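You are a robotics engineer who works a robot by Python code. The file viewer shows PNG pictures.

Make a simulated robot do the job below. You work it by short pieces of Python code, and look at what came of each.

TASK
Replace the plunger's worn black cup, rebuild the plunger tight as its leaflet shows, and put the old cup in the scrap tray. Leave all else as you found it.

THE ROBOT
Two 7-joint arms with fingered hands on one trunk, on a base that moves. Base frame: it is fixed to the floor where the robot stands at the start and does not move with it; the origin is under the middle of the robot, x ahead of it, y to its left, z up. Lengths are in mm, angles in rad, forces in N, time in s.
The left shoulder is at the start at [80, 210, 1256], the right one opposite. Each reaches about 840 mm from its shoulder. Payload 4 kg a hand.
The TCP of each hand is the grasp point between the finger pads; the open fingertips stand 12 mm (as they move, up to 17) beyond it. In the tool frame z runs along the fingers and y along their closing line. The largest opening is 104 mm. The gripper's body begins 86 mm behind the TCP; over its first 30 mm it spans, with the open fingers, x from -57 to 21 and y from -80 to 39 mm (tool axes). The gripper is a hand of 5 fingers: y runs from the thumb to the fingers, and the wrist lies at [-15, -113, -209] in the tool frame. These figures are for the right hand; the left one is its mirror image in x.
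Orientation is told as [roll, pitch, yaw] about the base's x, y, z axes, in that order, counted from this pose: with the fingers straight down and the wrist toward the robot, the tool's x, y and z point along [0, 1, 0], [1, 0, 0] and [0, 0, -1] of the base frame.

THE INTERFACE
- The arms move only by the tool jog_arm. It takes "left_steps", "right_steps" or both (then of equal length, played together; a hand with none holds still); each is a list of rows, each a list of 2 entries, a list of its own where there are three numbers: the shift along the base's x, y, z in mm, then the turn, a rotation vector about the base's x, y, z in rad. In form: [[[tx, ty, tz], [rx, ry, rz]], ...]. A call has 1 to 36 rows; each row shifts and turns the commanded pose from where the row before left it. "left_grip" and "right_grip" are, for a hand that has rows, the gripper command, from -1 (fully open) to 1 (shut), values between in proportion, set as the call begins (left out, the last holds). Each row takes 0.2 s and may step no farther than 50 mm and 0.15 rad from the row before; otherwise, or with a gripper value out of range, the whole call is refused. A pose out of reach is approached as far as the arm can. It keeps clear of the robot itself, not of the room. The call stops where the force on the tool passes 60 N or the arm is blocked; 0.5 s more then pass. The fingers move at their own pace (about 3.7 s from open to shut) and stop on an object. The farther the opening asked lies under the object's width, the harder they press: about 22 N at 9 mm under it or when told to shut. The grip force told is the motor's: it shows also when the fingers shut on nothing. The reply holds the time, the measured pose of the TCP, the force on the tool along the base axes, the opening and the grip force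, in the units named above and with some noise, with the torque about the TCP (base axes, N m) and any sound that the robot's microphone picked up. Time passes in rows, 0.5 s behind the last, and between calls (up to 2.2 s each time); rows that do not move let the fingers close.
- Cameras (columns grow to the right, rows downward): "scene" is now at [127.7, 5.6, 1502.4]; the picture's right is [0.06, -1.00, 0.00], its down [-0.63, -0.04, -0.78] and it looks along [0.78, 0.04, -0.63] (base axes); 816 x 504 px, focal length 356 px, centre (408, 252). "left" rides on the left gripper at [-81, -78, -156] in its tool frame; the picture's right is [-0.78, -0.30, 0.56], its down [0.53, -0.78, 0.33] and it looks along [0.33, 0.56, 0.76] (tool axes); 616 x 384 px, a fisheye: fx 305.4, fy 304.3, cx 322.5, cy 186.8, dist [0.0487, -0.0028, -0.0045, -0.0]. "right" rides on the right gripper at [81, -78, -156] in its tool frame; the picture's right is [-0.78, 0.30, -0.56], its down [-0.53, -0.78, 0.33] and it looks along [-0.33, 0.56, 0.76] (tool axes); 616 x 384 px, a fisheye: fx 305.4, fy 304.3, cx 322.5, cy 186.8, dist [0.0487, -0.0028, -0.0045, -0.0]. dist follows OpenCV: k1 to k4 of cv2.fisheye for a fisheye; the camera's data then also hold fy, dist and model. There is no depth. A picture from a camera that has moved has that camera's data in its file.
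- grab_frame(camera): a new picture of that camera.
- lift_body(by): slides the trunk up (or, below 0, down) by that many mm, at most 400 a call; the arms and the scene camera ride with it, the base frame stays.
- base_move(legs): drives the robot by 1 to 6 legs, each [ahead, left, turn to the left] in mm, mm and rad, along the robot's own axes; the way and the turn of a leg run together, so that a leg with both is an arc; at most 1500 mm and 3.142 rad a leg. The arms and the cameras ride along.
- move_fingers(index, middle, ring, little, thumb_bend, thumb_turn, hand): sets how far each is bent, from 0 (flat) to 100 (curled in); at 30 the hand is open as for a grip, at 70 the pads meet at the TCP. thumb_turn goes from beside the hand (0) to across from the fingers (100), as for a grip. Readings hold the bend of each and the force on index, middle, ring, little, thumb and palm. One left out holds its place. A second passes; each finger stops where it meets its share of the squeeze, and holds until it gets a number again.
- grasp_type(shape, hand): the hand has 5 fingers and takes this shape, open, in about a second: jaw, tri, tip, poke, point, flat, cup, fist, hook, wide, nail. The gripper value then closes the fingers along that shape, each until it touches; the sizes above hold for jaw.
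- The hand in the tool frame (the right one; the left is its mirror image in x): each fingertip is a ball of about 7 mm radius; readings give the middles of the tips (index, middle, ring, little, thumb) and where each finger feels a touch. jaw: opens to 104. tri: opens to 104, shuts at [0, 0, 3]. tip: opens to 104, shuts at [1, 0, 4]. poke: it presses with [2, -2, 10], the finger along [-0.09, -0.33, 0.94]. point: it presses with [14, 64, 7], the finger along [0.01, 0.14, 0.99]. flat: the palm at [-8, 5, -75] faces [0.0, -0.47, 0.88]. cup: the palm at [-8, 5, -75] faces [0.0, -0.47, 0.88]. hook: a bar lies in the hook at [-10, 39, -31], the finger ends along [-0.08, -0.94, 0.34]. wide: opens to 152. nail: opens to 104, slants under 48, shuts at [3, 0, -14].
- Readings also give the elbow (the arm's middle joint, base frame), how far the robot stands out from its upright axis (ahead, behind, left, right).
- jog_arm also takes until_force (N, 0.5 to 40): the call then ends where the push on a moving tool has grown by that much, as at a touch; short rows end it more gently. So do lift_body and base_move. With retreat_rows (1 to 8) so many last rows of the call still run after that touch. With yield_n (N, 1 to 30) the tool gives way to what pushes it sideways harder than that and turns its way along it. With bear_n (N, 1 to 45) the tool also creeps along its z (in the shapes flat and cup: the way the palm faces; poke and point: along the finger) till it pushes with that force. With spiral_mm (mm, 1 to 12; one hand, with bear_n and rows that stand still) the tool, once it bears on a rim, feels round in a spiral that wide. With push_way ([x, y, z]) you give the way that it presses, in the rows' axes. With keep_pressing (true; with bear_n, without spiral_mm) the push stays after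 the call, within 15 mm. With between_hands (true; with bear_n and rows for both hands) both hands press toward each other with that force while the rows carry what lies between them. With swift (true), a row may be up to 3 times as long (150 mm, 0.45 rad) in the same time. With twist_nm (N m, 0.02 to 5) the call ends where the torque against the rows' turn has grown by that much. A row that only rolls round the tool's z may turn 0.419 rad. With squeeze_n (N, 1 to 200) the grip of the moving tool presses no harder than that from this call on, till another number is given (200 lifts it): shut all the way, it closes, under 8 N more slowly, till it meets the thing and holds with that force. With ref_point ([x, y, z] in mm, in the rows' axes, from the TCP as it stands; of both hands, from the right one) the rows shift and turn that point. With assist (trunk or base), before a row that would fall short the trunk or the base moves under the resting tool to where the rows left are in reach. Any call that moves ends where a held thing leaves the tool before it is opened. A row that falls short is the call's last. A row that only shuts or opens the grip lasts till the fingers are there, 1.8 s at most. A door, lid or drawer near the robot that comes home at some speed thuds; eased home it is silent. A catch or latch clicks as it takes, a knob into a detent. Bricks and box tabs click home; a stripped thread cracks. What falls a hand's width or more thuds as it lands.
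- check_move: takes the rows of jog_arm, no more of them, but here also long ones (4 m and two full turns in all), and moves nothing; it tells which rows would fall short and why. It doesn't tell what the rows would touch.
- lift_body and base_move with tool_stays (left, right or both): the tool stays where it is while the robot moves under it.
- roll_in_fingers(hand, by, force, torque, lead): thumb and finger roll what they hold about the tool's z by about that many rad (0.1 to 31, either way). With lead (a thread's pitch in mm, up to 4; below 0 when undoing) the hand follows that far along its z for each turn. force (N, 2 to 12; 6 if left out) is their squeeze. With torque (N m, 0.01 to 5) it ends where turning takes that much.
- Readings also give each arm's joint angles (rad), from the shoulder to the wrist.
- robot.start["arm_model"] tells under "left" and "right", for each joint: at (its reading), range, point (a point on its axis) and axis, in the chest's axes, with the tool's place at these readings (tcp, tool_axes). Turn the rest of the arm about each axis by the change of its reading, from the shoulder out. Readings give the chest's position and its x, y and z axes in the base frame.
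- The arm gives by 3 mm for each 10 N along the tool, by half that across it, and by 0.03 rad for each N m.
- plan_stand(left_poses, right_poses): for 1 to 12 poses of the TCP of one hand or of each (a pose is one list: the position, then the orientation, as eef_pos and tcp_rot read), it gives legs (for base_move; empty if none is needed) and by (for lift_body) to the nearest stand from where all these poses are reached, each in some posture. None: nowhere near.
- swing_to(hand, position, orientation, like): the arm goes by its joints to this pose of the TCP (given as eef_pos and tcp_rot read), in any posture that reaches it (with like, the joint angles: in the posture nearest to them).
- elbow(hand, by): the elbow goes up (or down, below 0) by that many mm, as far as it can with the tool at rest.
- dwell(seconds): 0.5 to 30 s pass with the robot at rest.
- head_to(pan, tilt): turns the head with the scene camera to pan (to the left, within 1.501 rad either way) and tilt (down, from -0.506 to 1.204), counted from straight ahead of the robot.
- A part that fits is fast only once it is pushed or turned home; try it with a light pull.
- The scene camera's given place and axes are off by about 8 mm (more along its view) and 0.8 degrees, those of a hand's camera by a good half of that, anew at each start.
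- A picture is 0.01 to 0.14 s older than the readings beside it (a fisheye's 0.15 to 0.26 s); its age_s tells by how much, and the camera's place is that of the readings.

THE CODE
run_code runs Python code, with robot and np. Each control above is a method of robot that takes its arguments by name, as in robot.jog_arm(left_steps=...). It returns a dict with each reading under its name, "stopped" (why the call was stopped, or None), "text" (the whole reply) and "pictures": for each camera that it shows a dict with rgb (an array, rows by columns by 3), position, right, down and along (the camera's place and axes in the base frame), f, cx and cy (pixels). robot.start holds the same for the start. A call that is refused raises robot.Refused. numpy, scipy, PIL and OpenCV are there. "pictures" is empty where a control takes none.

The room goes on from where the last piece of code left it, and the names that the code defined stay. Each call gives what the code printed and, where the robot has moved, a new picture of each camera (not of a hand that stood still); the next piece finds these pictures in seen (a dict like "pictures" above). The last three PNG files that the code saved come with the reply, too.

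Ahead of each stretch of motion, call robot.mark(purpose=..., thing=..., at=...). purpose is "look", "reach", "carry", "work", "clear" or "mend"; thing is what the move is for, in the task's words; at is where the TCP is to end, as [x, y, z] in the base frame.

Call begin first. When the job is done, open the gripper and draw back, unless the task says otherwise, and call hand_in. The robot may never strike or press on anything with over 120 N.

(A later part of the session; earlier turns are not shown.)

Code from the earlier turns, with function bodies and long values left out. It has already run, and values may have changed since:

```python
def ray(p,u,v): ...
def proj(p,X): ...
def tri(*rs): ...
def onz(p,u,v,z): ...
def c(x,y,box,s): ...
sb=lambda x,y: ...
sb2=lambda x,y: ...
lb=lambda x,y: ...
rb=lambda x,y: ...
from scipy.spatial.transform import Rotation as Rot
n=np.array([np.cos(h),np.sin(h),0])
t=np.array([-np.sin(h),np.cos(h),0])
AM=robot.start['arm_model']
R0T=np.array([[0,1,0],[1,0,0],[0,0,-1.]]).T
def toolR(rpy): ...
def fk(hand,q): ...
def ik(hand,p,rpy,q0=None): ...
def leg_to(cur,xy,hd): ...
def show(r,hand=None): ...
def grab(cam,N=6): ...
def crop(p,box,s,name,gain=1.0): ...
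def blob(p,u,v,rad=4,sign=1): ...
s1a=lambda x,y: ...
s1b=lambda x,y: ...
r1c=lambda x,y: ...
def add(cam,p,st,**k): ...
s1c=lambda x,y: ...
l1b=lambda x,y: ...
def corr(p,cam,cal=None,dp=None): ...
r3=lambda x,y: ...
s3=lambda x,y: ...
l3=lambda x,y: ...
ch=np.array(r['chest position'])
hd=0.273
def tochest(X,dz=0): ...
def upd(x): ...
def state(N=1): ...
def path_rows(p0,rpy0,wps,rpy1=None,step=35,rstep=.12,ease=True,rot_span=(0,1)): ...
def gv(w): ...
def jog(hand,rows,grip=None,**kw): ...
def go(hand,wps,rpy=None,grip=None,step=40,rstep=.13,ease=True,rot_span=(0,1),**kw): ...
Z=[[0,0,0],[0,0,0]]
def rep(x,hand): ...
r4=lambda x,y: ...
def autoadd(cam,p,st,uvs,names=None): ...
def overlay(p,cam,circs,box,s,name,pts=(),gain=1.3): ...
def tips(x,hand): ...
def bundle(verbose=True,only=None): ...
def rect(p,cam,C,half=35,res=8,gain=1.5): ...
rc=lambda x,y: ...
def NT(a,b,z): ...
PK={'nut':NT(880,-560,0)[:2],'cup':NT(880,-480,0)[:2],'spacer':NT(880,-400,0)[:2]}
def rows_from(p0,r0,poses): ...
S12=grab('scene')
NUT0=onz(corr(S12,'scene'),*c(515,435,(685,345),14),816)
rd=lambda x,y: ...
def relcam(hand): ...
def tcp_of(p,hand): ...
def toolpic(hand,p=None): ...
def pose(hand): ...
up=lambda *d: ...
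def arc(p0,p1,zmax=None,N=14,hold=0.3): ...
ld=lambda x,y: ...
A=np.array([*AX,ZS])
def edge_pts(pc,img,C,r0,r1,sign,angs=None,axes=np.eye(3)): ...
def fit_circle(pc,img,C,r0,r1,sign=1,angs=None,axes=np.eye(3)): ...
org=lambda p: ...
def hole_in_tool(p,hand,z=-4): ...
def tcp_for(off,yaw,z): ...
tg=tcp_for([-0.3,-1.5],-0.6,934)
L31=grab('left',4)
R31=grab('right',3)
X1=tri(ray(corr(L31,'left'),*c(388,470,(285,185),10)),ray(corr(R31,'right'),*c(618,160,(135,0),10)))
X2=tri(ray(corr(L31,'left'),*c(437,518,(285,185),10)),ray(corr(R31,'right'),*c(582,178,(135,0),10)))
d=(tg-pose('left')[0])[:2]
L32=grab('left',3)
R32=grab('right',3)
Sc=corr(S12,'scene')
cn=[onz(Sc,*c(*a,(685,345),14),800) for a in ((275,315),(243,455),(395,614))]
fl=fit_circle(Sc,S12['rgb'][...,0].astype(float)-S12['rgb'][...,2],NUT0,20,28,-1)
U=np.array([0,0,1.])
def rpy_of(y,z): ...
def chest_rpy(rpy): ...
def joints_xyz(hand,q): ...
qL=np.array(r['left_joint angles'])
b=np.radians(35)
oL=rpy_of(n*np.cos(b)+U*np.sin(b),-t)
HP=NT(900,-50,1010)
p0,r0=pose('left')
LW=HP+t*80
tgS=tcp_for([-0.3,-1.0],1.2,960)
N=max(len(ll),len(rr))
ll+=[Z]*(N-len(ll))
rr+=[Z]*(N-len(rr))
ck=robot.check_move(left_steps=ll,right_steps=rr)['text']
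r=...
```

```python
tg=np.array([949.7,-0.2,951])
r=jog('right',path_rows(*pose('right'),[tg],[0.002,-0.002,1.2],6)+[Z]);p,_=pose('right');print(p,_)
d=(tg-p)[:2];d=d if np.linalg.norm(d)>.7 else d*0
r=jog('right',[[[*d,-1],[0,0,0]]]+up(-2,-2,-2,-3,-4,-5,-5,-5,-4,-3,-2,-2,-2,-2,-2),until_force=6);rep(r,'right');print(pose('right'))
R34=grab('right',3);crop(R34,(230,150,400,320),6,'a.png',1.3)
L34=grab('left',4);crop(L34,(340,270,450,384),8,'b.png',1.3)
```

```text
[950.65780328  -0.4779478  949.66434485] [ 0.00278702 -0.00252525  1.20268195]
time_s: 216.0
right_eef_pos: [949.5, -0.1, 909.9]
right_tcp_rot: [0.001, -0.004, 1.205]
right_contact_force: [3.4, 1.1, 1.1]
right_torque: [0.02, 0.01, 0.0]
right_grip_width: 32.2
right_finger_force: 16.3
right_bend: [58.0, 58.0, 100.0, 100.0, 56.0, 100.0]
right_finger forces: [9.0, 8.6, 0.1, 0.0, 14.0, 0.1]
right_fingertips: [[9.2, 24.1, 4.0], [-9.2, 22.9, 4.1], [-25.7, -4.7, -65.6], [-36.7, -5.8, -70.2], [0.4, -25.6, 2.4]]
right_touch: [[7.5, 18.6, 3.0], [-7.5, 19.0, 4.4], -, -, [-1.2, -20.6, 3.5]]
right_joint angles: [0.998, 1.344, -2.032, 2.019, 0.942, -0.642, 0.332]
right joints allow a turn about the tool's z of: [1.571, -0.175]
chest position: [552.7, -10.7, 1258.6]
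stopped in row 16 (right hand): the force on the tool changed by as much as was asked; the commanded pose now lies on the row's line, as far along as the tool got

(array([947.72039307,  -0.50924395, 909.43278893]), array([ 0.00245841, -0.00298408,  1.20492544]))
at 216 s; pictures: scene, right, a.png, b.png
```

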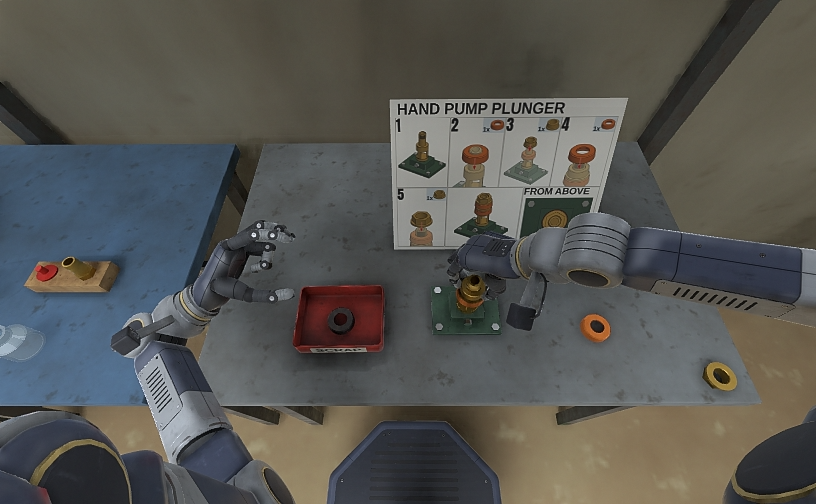

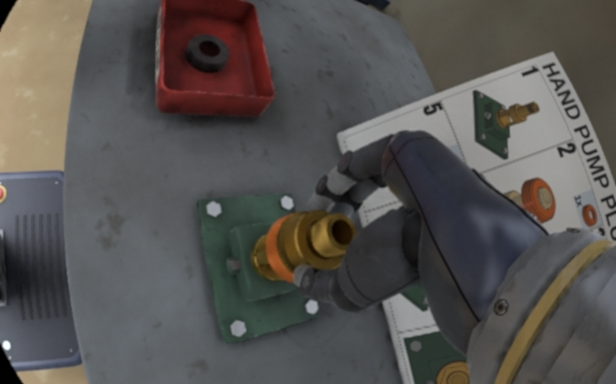

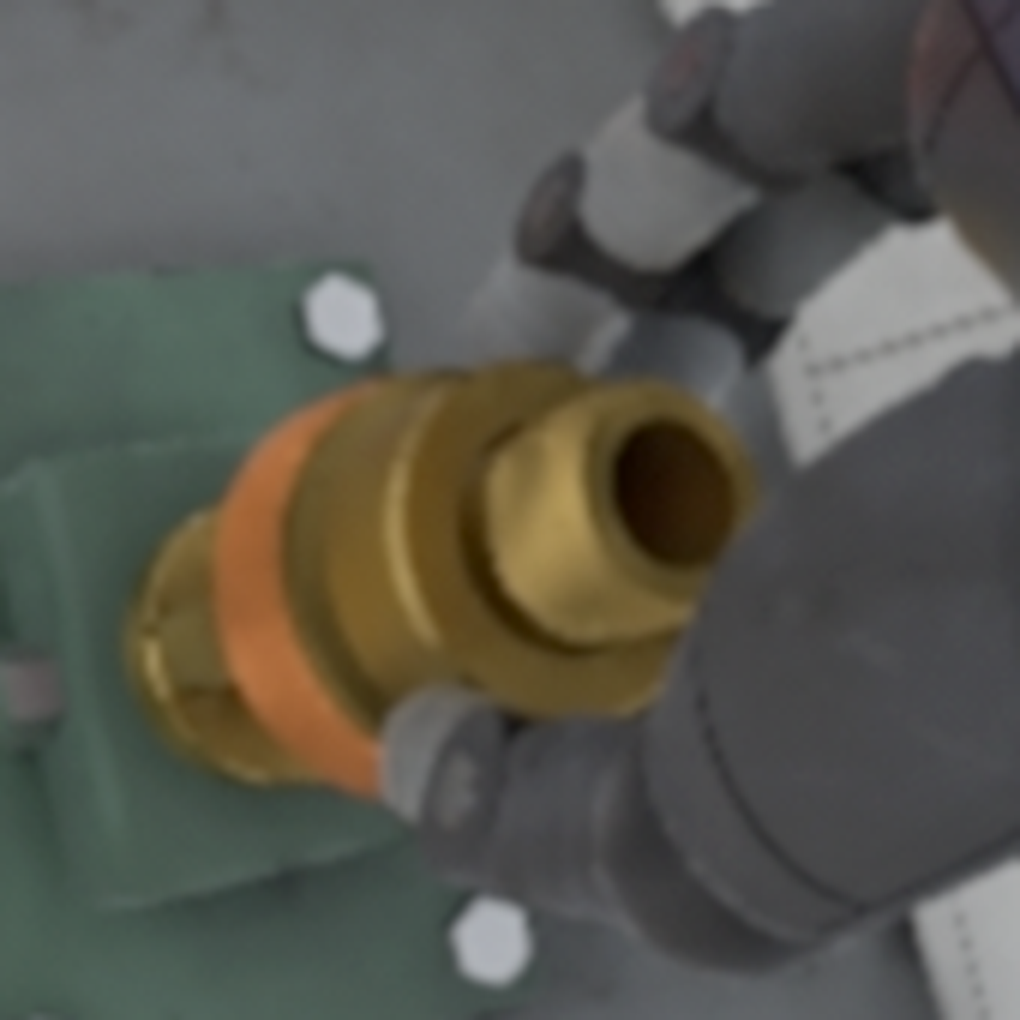

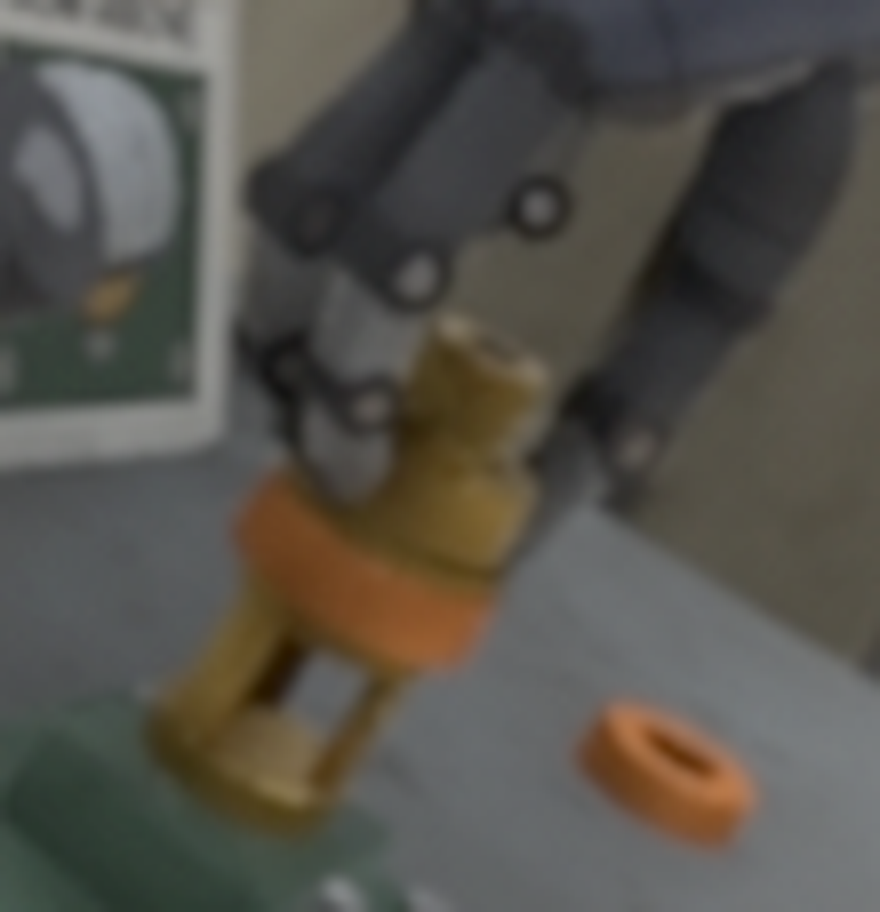

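```python
robot.mark(purpose='clear',thing="brass spacer",at=[950,-1,955])
r=jog('right',[Z],grip=gv(68),squeeze_n=15);show(r,'right')
robot.mark(purpose='reach',thing="upper cup",at=[*PK['cup'].round(),811])
p0,r0=pose('right')
rows=path_rows(p0,r0,[p0+[0,0,42]]+arc(p0+[0,0,42],[*PK['cup'],828],965),[0,0,1.1],40)
r=jog('right',rows+[Z]);show(r,'right');print(pose('right'))
R35=grab('right',3);Rc=corr(R35,'right');f2=fit_circle(Rc,org(R35),[*PK['cup'],815],9,17);print(f2)
overlay(R35,'right',[(f2[0],12.5),(f2[0]-[0,0,15],25.6)],(230,150,400,320),6,'a.png')
```

```text
{'stopped': None, 'time_s': 218.4, 'right_eef_pos': [950.0, -0.4, 909.8], 'right_tcp_rot': [0.003, -0.002, 1.205], 'right_contact_force': [-0.5, 0.0, 0.2], 'right_torque': [-0.02, -0.02, 0.0], 'right_grip_width': 69.0, 'right_finger_force': 0.0, 'right_finger forces': [0.0, 0.0, 0.0, 0.1, 0.0, 0.0]}
{'stopped': None, 'time_s': 221.3, 'right_eef_pos': [976.4, -246.1, 827.4], 'right_tcp_rot': [0.0, -0.004, 1.102], 'right_contact_force': [0.3, -0.6, -0.2], 'right_torque': [0.0, 0.01, 0.02], 'right_grip_width': 69.0, 'right_finger_force': 0.0, 'right_finger forces': [0.0, 0.1, 0.0, 0.0, 0.1, 0.0]}
(array([ 976.95323493, -246.34934997,  826.6533501 ]), array([ 0.00271514, -0.00342939,  1.10149149]))
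(array([ 979.39, -246.86,  815.  ]), np.float64(11.73), 0.23)
at 221 s; pictures: scene, right, a.png
```

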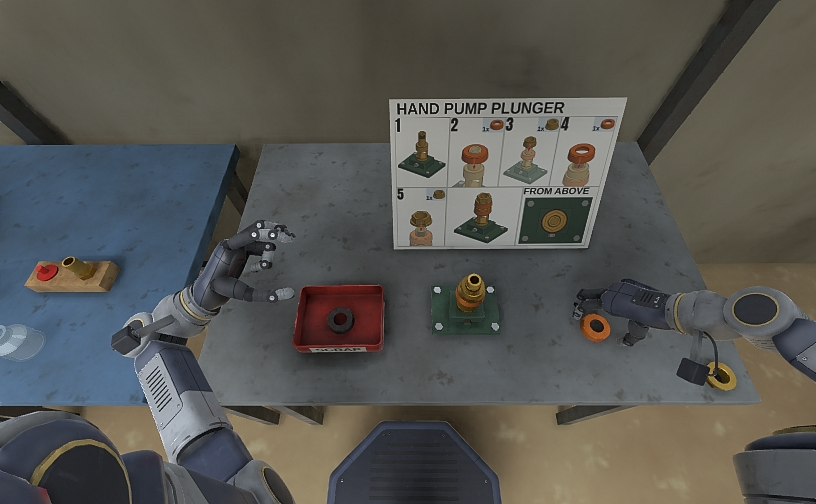

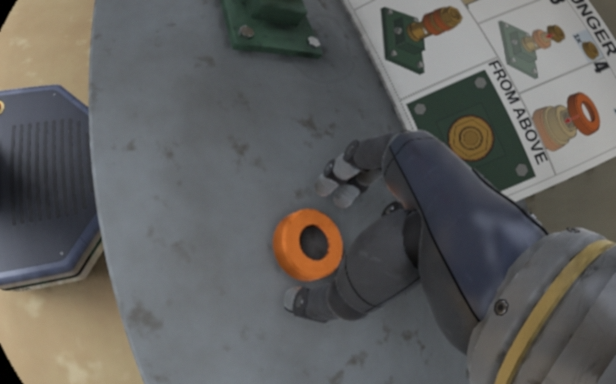

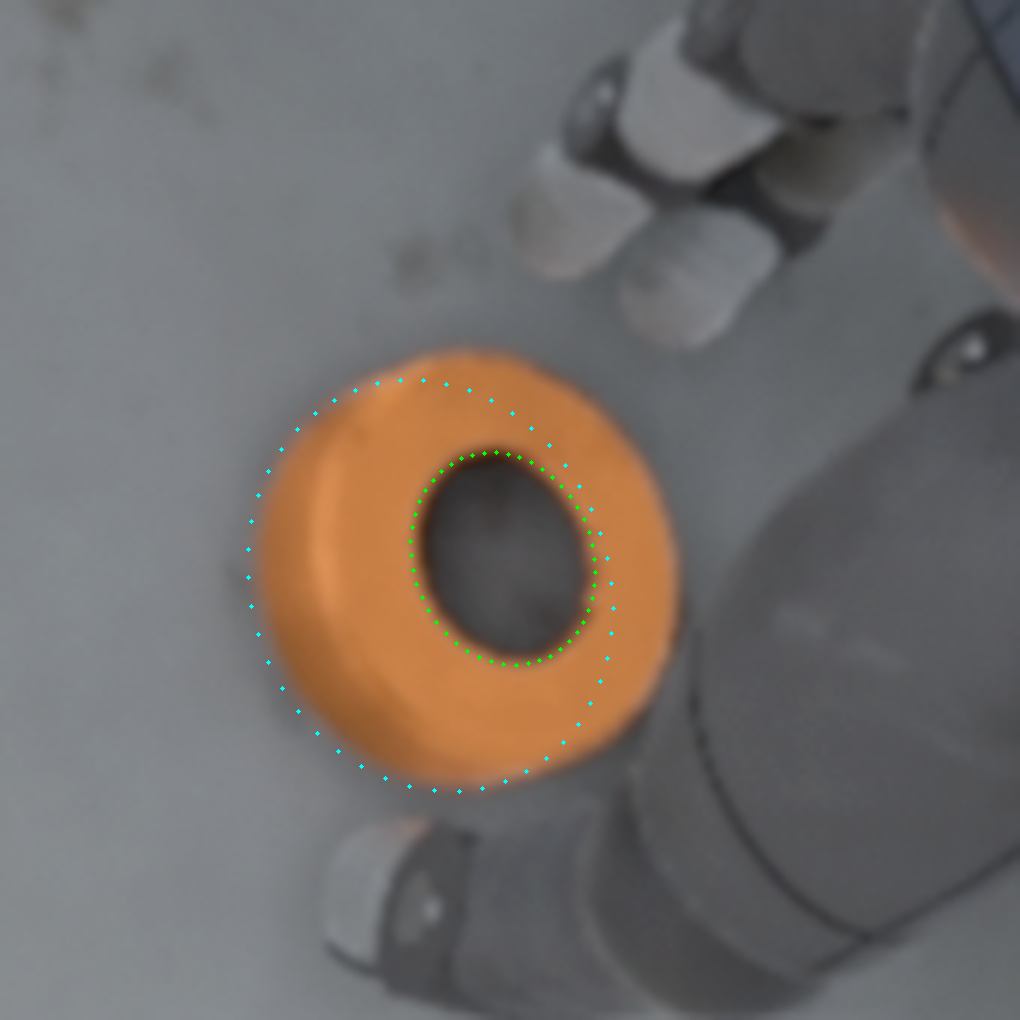

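```python
def close(hand,sq=15):
    x=jog(hand,[Z],grip=1,squeeze_n=sq)
    if x[hand+'_finger_force']<.8*min(sq,21): x=jog(hand,[Z],grip=1,squeeze_n=sq)
    return x
p,_=pose('right');d=np.array([980.3,-246.3])-p[:2]
r=jog('right',[[[*d*.6,-5],[0,0,0]],[[*d*.4,-5],[0,0,0]]]+up(*[(811-p[2]+10)/3]*3),until_force=2.5);show(r,'right');print(pose('right'))
r=close('right');rep(r,'right');print(pose('right'))
R36=grab('right',3);print(hole_in_tool(R36,'right'));crop(R36,(230,150,400,320),6,'a.png',1.3)
```

```text
{'stopped': None, 'time_s': 222.7, 'right_eef_pos': [980.3, -246.4, 813.7], 'right_tcp_rot': [0.0, -0.004, 1.102], 'right_contact_force': [0.9, 0.0, 0.2], 'right_torque': [0.01, 0.01, 0.03], 'right_grip_width': 69.0, 'right_finger_force': 0.1, 'right_finger forces': [0.0, 0.1, 0.0, 0.1, 0.0, 0.0]}
(array([ 980.4359042 , -247.03646882,  813.1223753 ]), array([ 0.00117649, -0.00147729,  1.10142517]))
time_s: 224.6
right_eef_pos: [980.3, -246.3, 813.9]
right_tcp_rot: [0.0, -0.004, 1.102]
right_contact_force: [0.1, -0.1, 0.5]
right_mean force: [-0.25, -0.03, 0.12]
right_torque: [0.01, 0.02, 0.01]
right_grip_width: 41.5
right_finger_force: 15.2
right_bend: [55.0, 55.0, 99.0, 100.0, 54.0, 100.0]
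right_finger forces: [7.5, 7.2, 0.1, 0.0, 14.2, 0.0]
right_fingertips: [[9.1, 26.7, 2.9], [-8.6, 26.7, 3.6], [-23.9, -7.1, -60.9], [-36.6, -7.8, -66.8], [-0.4, -31.0, 2.4]]
right_touch: [[6.4, 22.8, 3.3], [-7.8, 23.8, 3.9], -, -, [-1.2, -26.1, 2.4]]
right_joint angles: [1.702, 1.225, -2.157, 1.62, 1.836, -0.634, -1.175]
right joints allow a turn about the tool's z of: [0.175, -2.793]
chest position: [552.2, -12.8, 1257.7]

(array([ 980.47029554, -246.91396692,  813.35321034]), array([ 0.00114259, -0.00178812,  1.10124934]))
(array([ 1.82, -3.96, -4.  ]), np.float64(11.74), 0.23)
at 225 s; pictures: scene, right, a.png
```

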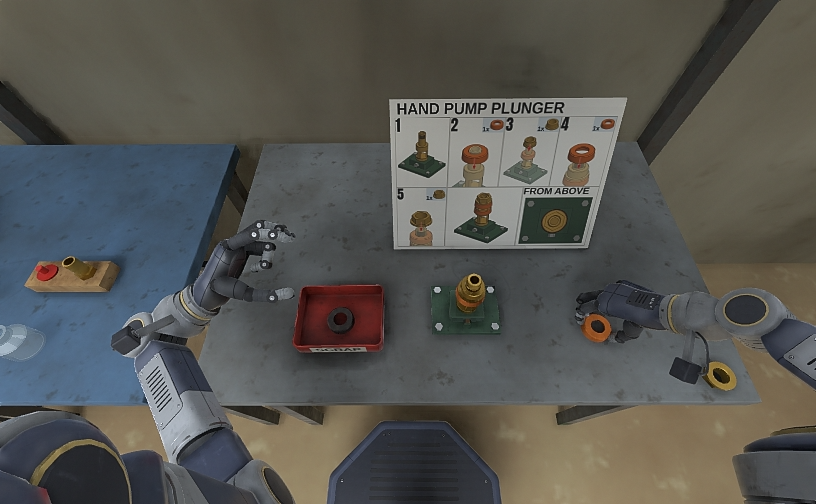

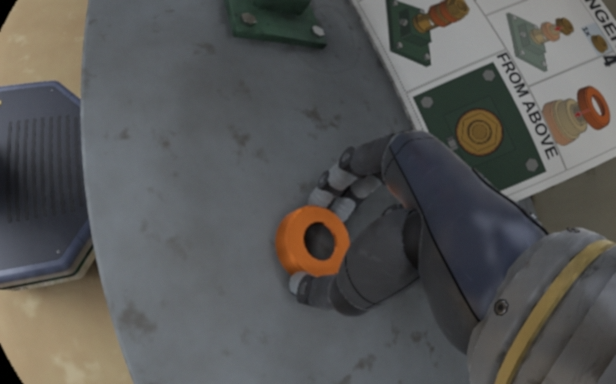

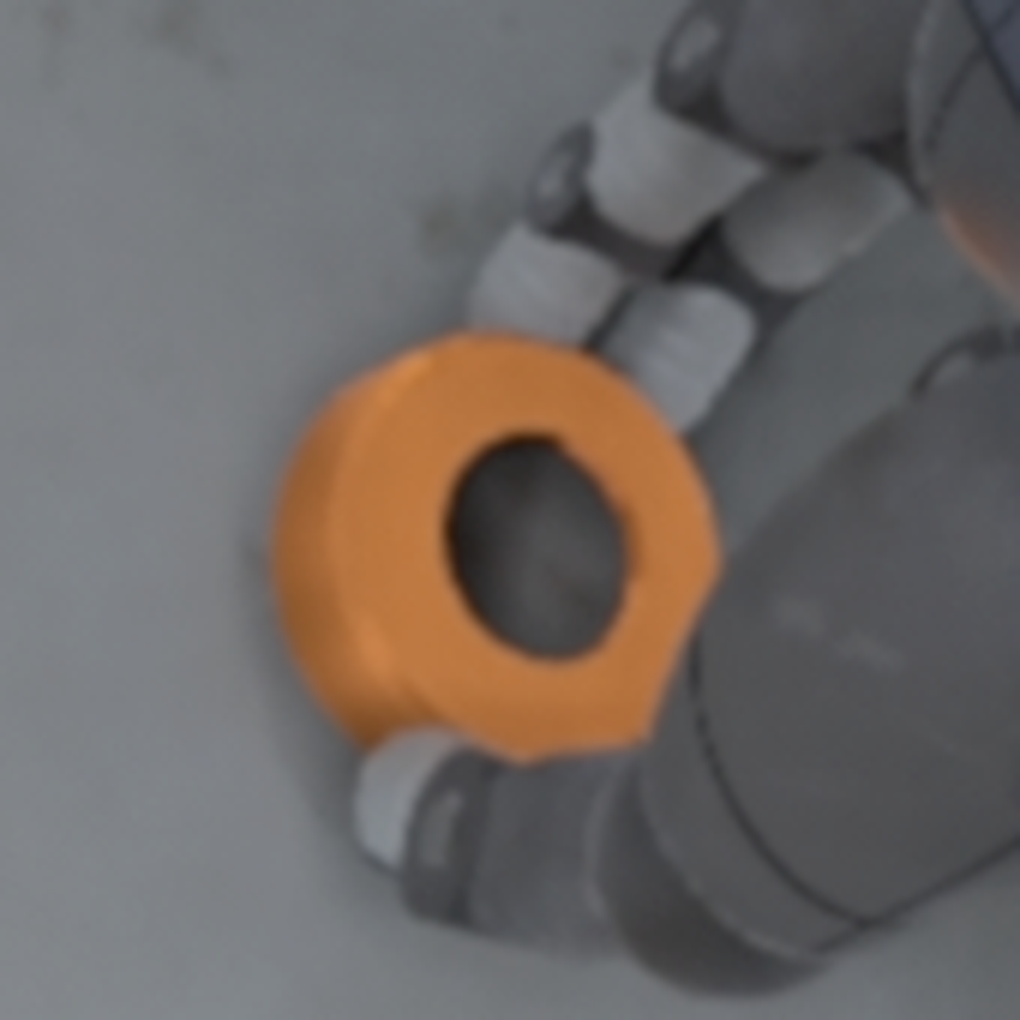

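```python
robot.mark(purpose='carry',thing="upper cup",at=[950,-1,914])
h0=hole_in_tool(R36,'right',-1.5)
r=jog('right',up(4,8,10,10));Rx=grab('right',2);h1=hole_in_tool(Rx,'right',-1.5);print(h0,h1,r['right_finger forces'],r['right_touch'])
if not r['stopped'] and np.linalg.norm(h1[0]-h0[0])<1.0:
    p0,r0=pose('right');tg=tcp_for([0,-1.3],1.2,960)
    r=jog('right',path_rows(p0,r0,arc(p0,tg,968),[0,0,1.2],34)+[Z,Z]);rep(r,'right');print(pose('right'),tg)
    R37=grab('right',3);print(hole_in_tool(R37,'right',-1.5));crop(R37,(210,150,400,320),6,'a.png',1.3)
```

```text
(array([ 0.5 , -2.72, -1.5 ]), np.float64(11.93), 0.23) (array([ 0.27, -2.76, -1.5 ]), np.float64(12.25), 0.13) [7.6, 7.3, 0.1, 0.1, 14.3, 0.1] [[6.9, 22.8, 4.1], [-7.5, 22.4, 3.9], None, None, [-0.6, -26.2, 3.4]]
time_s: 229.1
right_eef_pos: [951.6, 1.8, 960.8]
right_tcp_rot: [-0.001, 0.0, 1.201]
right_contact_force: [-0.5, -0.1, -0.1]
right_mean force: [-0.06, 0.21, -0.29]
right_torque: [-0.01, 0.03, 0.0]
right_grip_width: 41.5
right_finger_force: 15.4
right_bend: [55.0, 55.0, 100.0, 100.0, 55.0, 100.0]
right_finger forces: [7.6, 7.1, 0.1, 0.1, 14.3, 0.1]
right_fingertips: [[9.1, 26.7, 2.9], [-8.6, 26.7, 3.6], [-25.7, -3.7, -66.1], [-36.7, -5.2, -70.4], [-0.4, -31.0, 2.4]]
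right_touch: [[7.2, 22.7, 3.6], [-7.9, 22.6, 3.9], -, -, [-0.8, -26.3, 2.8]]
right_joint angles: [0.96, 1.55, -1.944, 2.091, 1.112, -0.642, 0.393]
right joints allow a turn about the tool's z of: [2.269, -0.175]
chest position: [552.0, -11.3, 1259.4]

(array([950.30693081,   2.11320947, 961.21278647]), array([-0.00106544, -0.00027619,  1.20213128])) [950.47106508   0.41165081 960.        ]
(array([-0. , -2.5, -1.5]), np.float64(12.45), 0.21)
at 229 s; pictures: scene, right, a.png
```

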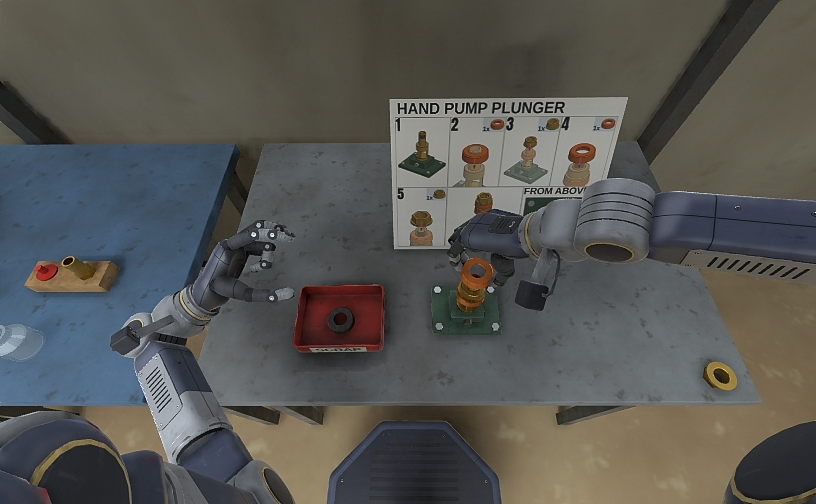

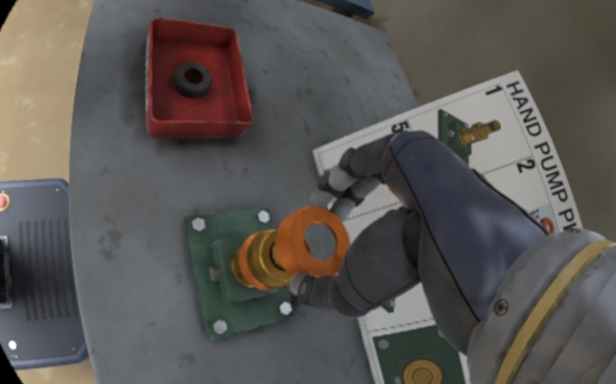

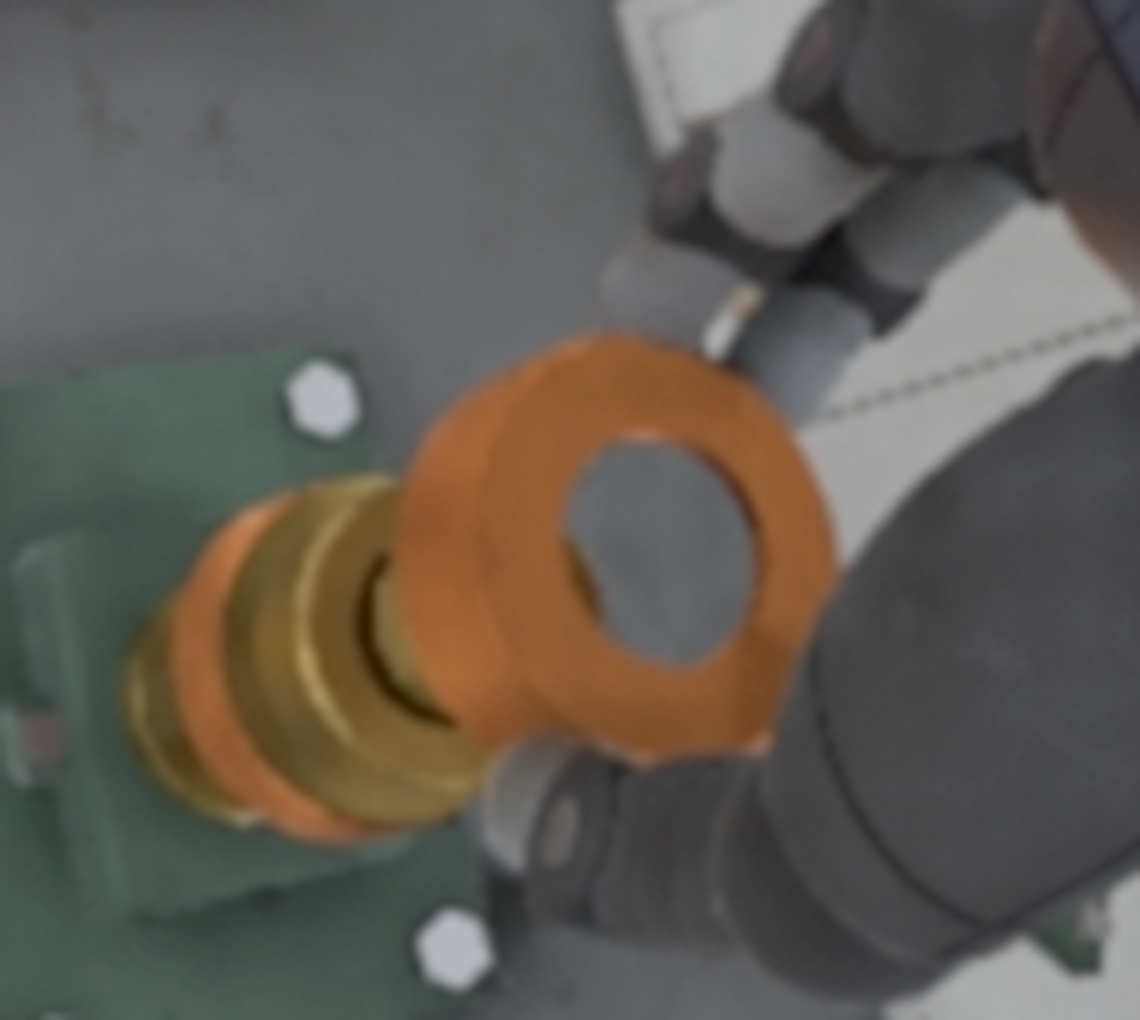

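```python
tg=tcp_for([-0.4,-1.5],1.2,937)
r=jog('right',path_rows(*pose('right'),[tg],[0,0,1.2],10)+[Z]);p,_=pose('right');print(p,tg)
R38=grab('right',3);overlay(R38,'right',[(A,7.5),(A,12)],(265,190,365,290),8,'a.png')
d=(tg-p)[:2];d=d if np.linalg.norm(d)>.7 else d*0
r=jog('right',[[[*d,-0.7],[0,0,0]]]+up(-2,-2,-3,-4,-4,-3,-2,-2,-2,-2),until_force=6);rep(r,'right');print(pose('right'))
R39=grab('right',3);overlay(R39,'right',[(A,7.5),(A-[0,0,15],12.5),(A-[0,0,30],25.6)],(230,150,400,320),6,'b.png')
L39=grab('left',4);crop(L39,(340,270,450,384),8,'c.png',1.3)
```

```text
[950.93335831  -1.21159755 937.01699828] [950.170721     0.74300173 937.        ]
time_s: 233.0
right_eef_pos: [951.0, 1.8, 915.9]
right_tcp_rot: [-0.001, -0.002, 1.201]
right_contact_force: [0.0, 0.1, 1.9]
right_torque: [0.01, 0.01, 0.02]
right_grip_width: 40.7
right_finger_force: 15.1
right_bend: [55.0, 55.0, 100.0, 100.0, 55.0, 100.0]
right_finger forces: [7.5, 6.9, 0.0, 0.0, 14.2, 0.1]
right_fingertips: [[9.5, 25.4, 3.6], [-8.6, 26.7, 3.6], [-25.7, -3.7, -66.1], [-36.7, -5.2, -70.4], [-0.4, -31.0, 2.4]]
right_touch: [[8.3, 22.3, 4.1], [-8.4, 23.1, 4.2], -, -, [0.5, -26.1, 2.8]]
right_joint angles: [0.967, 1.408, -2.042, 2.026, 0.948, -0.613, 0.394]
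right joints allow a turn about the tool's z of: [1.571, -0.175]
chest position: [551.8, -11.4, 1259.4]
stopped in row 11 (right hand): the force on the tool changed by as much as was asked; the commanded pose now lies on the row's line, as far along as the tool got

(array([948.9096654 ,   1.82948966, 916.24432   ]), array([-0.00292527, -0.00015021,  1.20149535]))
at 233 s; pictures: scene, right, a.png, b.png, c.png
```

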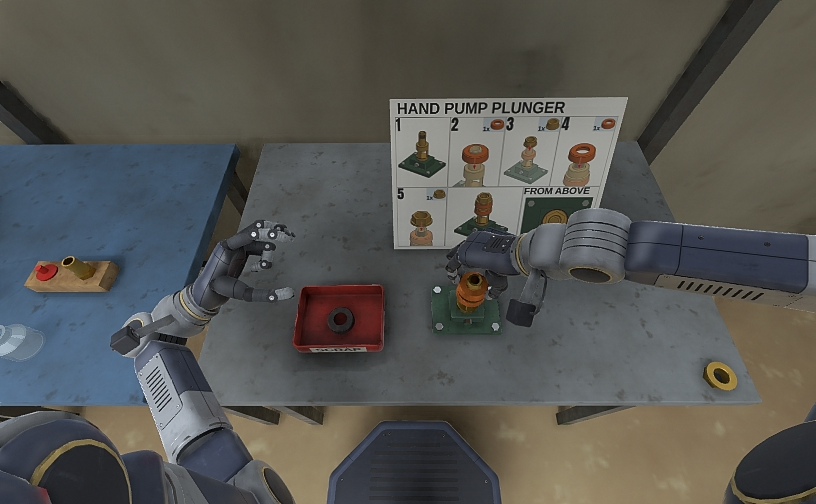

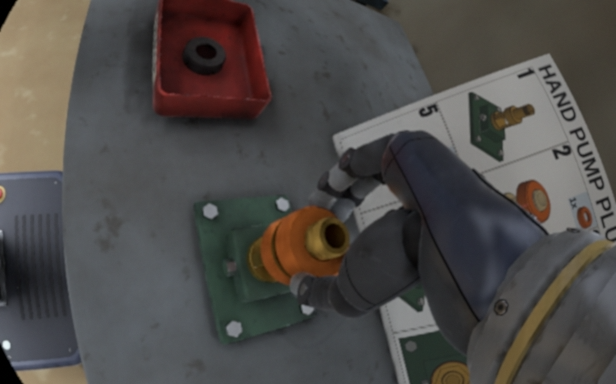

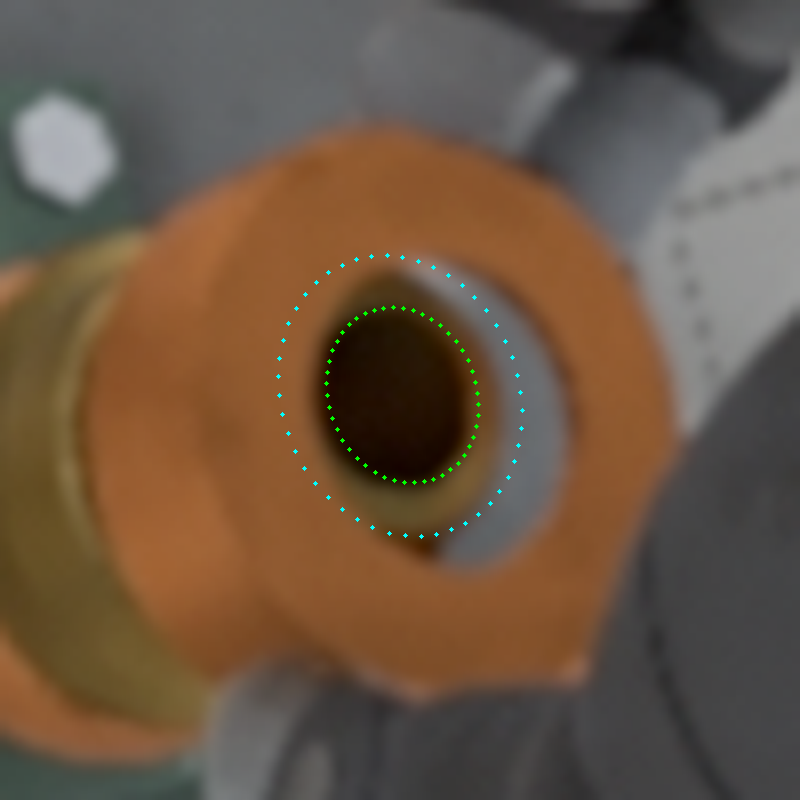

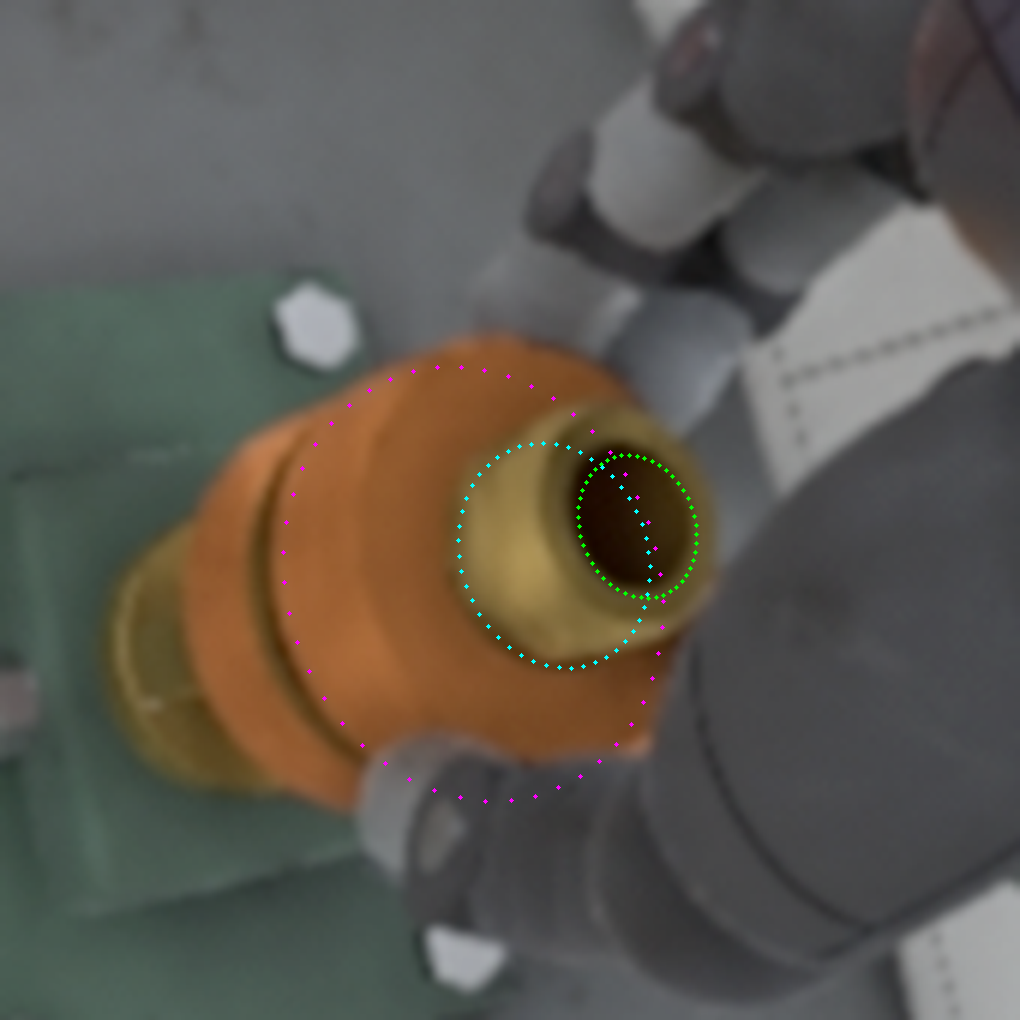

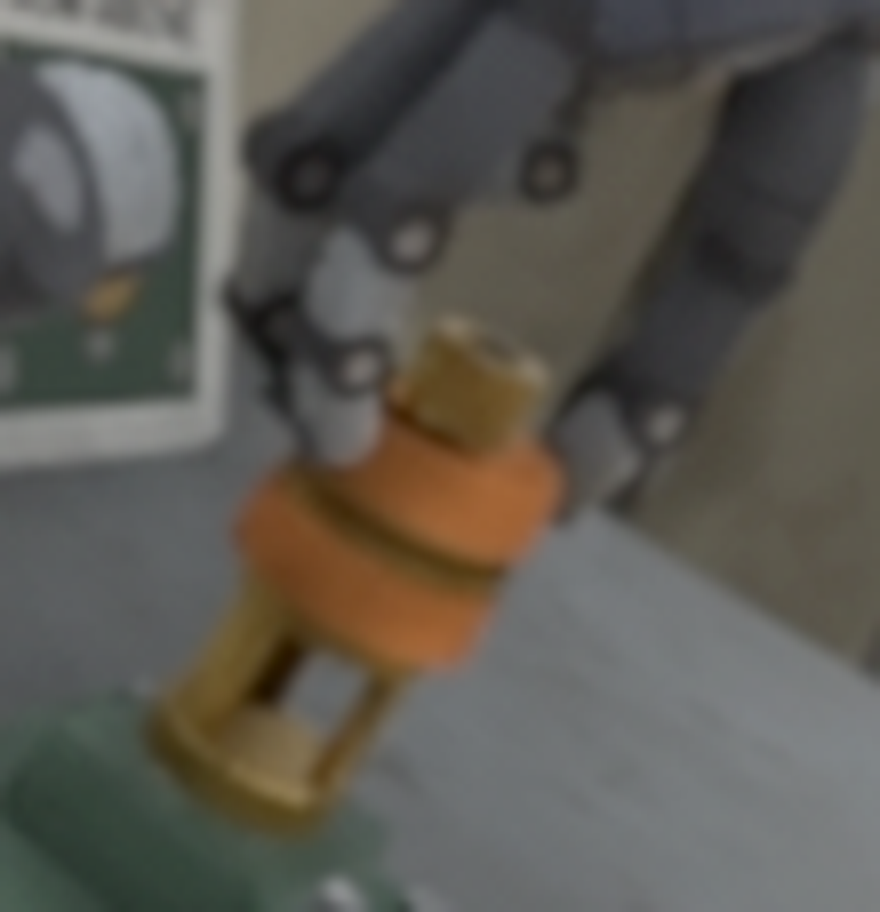

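```python
robot.mark(purpose='clear',thing="upper cup",at=[950,-10,965])
r=jog('right',[Z],grip=gv(68),squeeze_n=15)
r=jog('right',up(10,20,20));show(r,'right');print(r['right_elbow'])
NP=np.array([944.6,-453.9])
p0,r0=pose('right')
rows=path_rows(p0,r0,arc(p0,[*NP,850],972),[0,0,-0.28],42)
print(len(rows),robot.check_move(right_steps=rows+up(-38))['text'])
R40=grab('right',3);crop(R40,(200,170,360,330),6,'a.png',1.3)
```

```text
{'stopped': None, 'time_s': 235.6, 'right_eef_pos': [949.5, 1.3, 964.5], 'right_tcp_rot': [-0.003, 0.0, 1.201], 'right_contact_force': [-0.8, 0.6, -0.5], 'right_torque': [0.02, 0.03, 0.01], 'right_grip_width': 69.1, 'right_finger_force': 0.0, 'right_finger forces': [0.1, 0.0, 0.1, 0.1, 0.0, 0.1]}
[900.4, -398.8, 1256.5]
17 every row is in reach
right fingertips at the last pose, as now bent (base frame): [[987.0, -458.0, 809.0], [982.0, -474.0, 809.0], [931.0, -476.0, 867.0], [927.0, -487.0, 874.0], [904.0, -442.0, 809.0]]
at 236 s; pictures: scene, right, a.png
```

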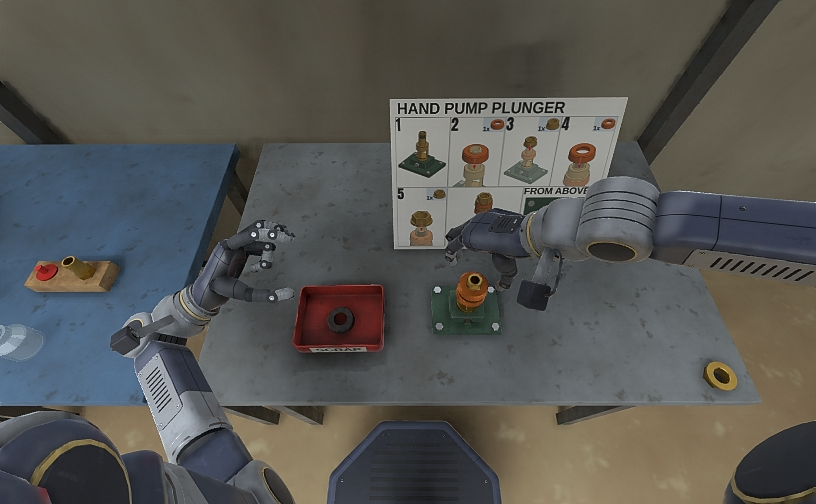

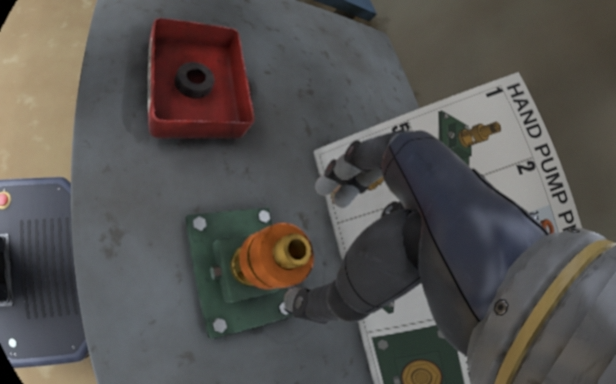

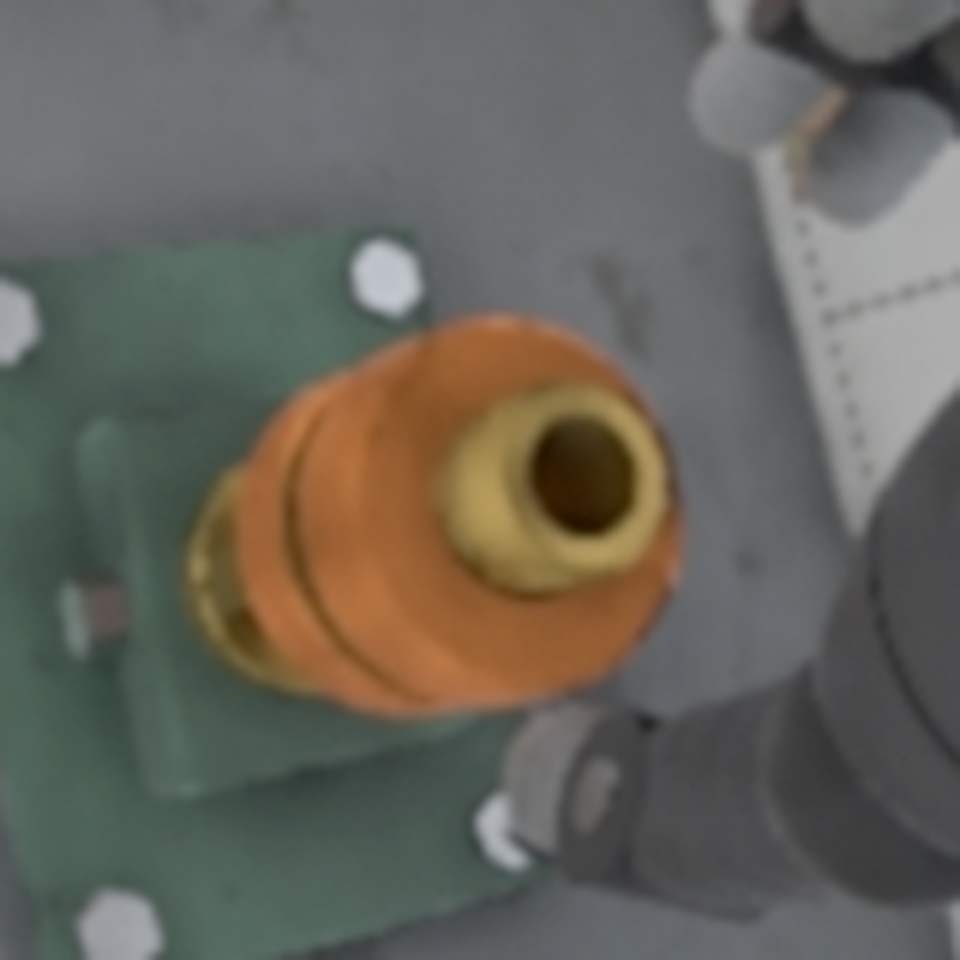

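```python
robot.mark(purpose='mend',thing="fallen nut",at=[*NP.round(),813])
r=upd(robot.elbow(hand='right',by=-260));print(r['stopped'],r['right_elbow'],r['right_joint angles'],pose('right'))
p0,r0=pose('right')
rows=path_rows(p0,r0,arc(p0,[*NP,848],972),[0,0,-0.28],42)+[Z,Z]
ck=robot.check_move(right_steps=rows)['text'];print(ck)
if ck.startswith('every row'):
    r=jog('right',rows);rep(r,'right');print(pose('right'),r['right_elbow'])
    R41=grab('right',4);crop(R41,(220,170,380,330),6,'a.png',1.3)
```

```text
None [780.6, -316.1, 1002.9] [1.044, 0.564, -1.346, 2.098, 0.822, -1.497, -0.236] (array([950.28921779,   1.22948966, 963.98110423]), array([-0.00224108,  0.00007889,  1.20152345]))
every row is in reach
right fingertips at the last pose, as now bent (base frame): [[987.0, -458.0, 845.0], [982.0, -475.0, 845.0], [931.0, -477.0, 904.0], [927.0, -488.0, 911.0], [904.0, -443.0, 846.0]]
time_s: 241.6
right_eef_pos: [945.2, -454.7, 847.2]
right_tcp_rot: [0.001, -0.006, -0.284]
right_contact_force: [-0.1, 0.0, 0.2]
right_mean force: [-0.17, -0.52, -0.28]
right_torque: [0.0, 0.02, -0.01]
right_grip_width: 69.1
right_finger_force: 0.1
right_bend: [44.0, 44.0, 95.0, 96.0, 43.0, 99.0]
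right_finger forces: [0.1, 0.1, 0.0, 0.1, 0.0, 0.0]
right_fingertips: [[8.4, 40.6, 4.2], [-9.3, 40.8, 4.0], [-25.7, -6.3, -55.5], [-37.2, -7.6, -61.1], [0.3, -42.8, 3.3]]
right_joint angles: [1.599, 0.079, -0.312, 1.77, 0.45, -1.346, -0.712]
right joints allow a turn about the tool's z of: [2.094, -3.142]
chest position: [551.5, -11.3, 1258.3]

(array([ 947.05750032, -454.32911872,  847.37823595]), array([ 0.00193288, -0.00427127, -0.28323369])) [678.5, -195.4, 959.6]
at 242 s; pictures: scene, right, a.png
```

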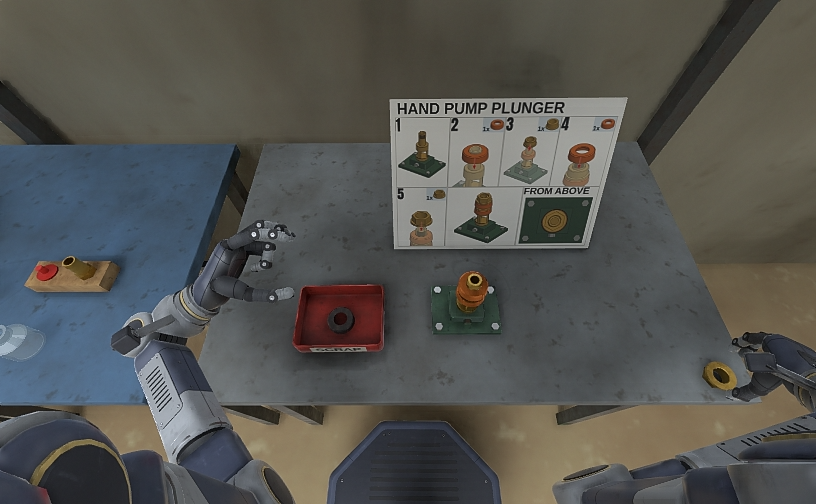

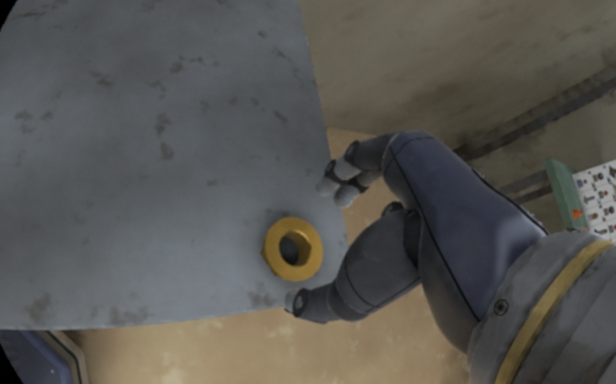

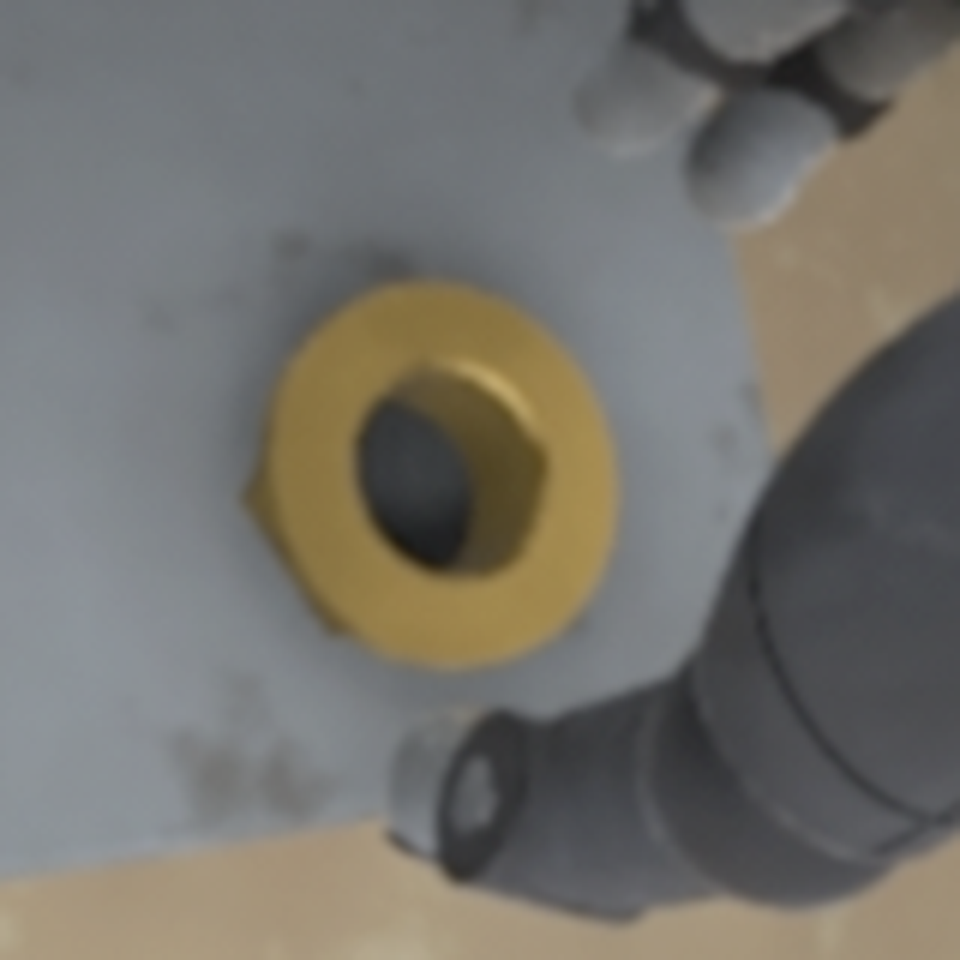

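```python
Rc=corr(R41,'right');yel=lambda p:p['rgb'][...,0].astype(float)-p['rgb'][...,2]
cn2=[onz(Rc,*c(*a,(220,170),6),800) for a in ((243,495),(332,634))];print(cn2,np.linalg.norm(cn2[0]-cn2[1]))
for z in (814,816,818):
    f3=fit_circle(Rc,yel(R41),onz(Rc,293.5,248.5,z),20,28,-1,angs=np.radians(np.arange(-160,80,5)))
    print(f3,[(np.linalg.norm((x-f3[0])[:2]).round(1),(np.arctan2(*(x-f3[0])[1::-1])%(np.pi/3)-np.pi/3).round(3)) for x in cn2])
```

```text
[array([ 941.4, -432.3,  800. ]), array([ 926.2, -446.3,  800. ])] 20.664946164943135
(array([ 946.58, -453.97,  814.  ]), np.float64(24.34), 0.07) [(np.float64(22.3), np.float64(-0.289)), (np.float64(21.8), np.float64(-0.36))]
(array([ 946.  , -452.93,  816.  ]), np.float64(24.08), 0.08) [(np.float64(21.1), np.float64(-0.304)), (np.float64(20.9), np.float64(-0.323))]
(array([ 945.41, -451.88,  818.  ]), np.float64(23.85), 0.06) [(np.float64(20.0), np.float64(-0.322)), (np.float64(20.0), np.float64(-0.283))]
at 242 s; pictures: none, as the robot has not moved
```

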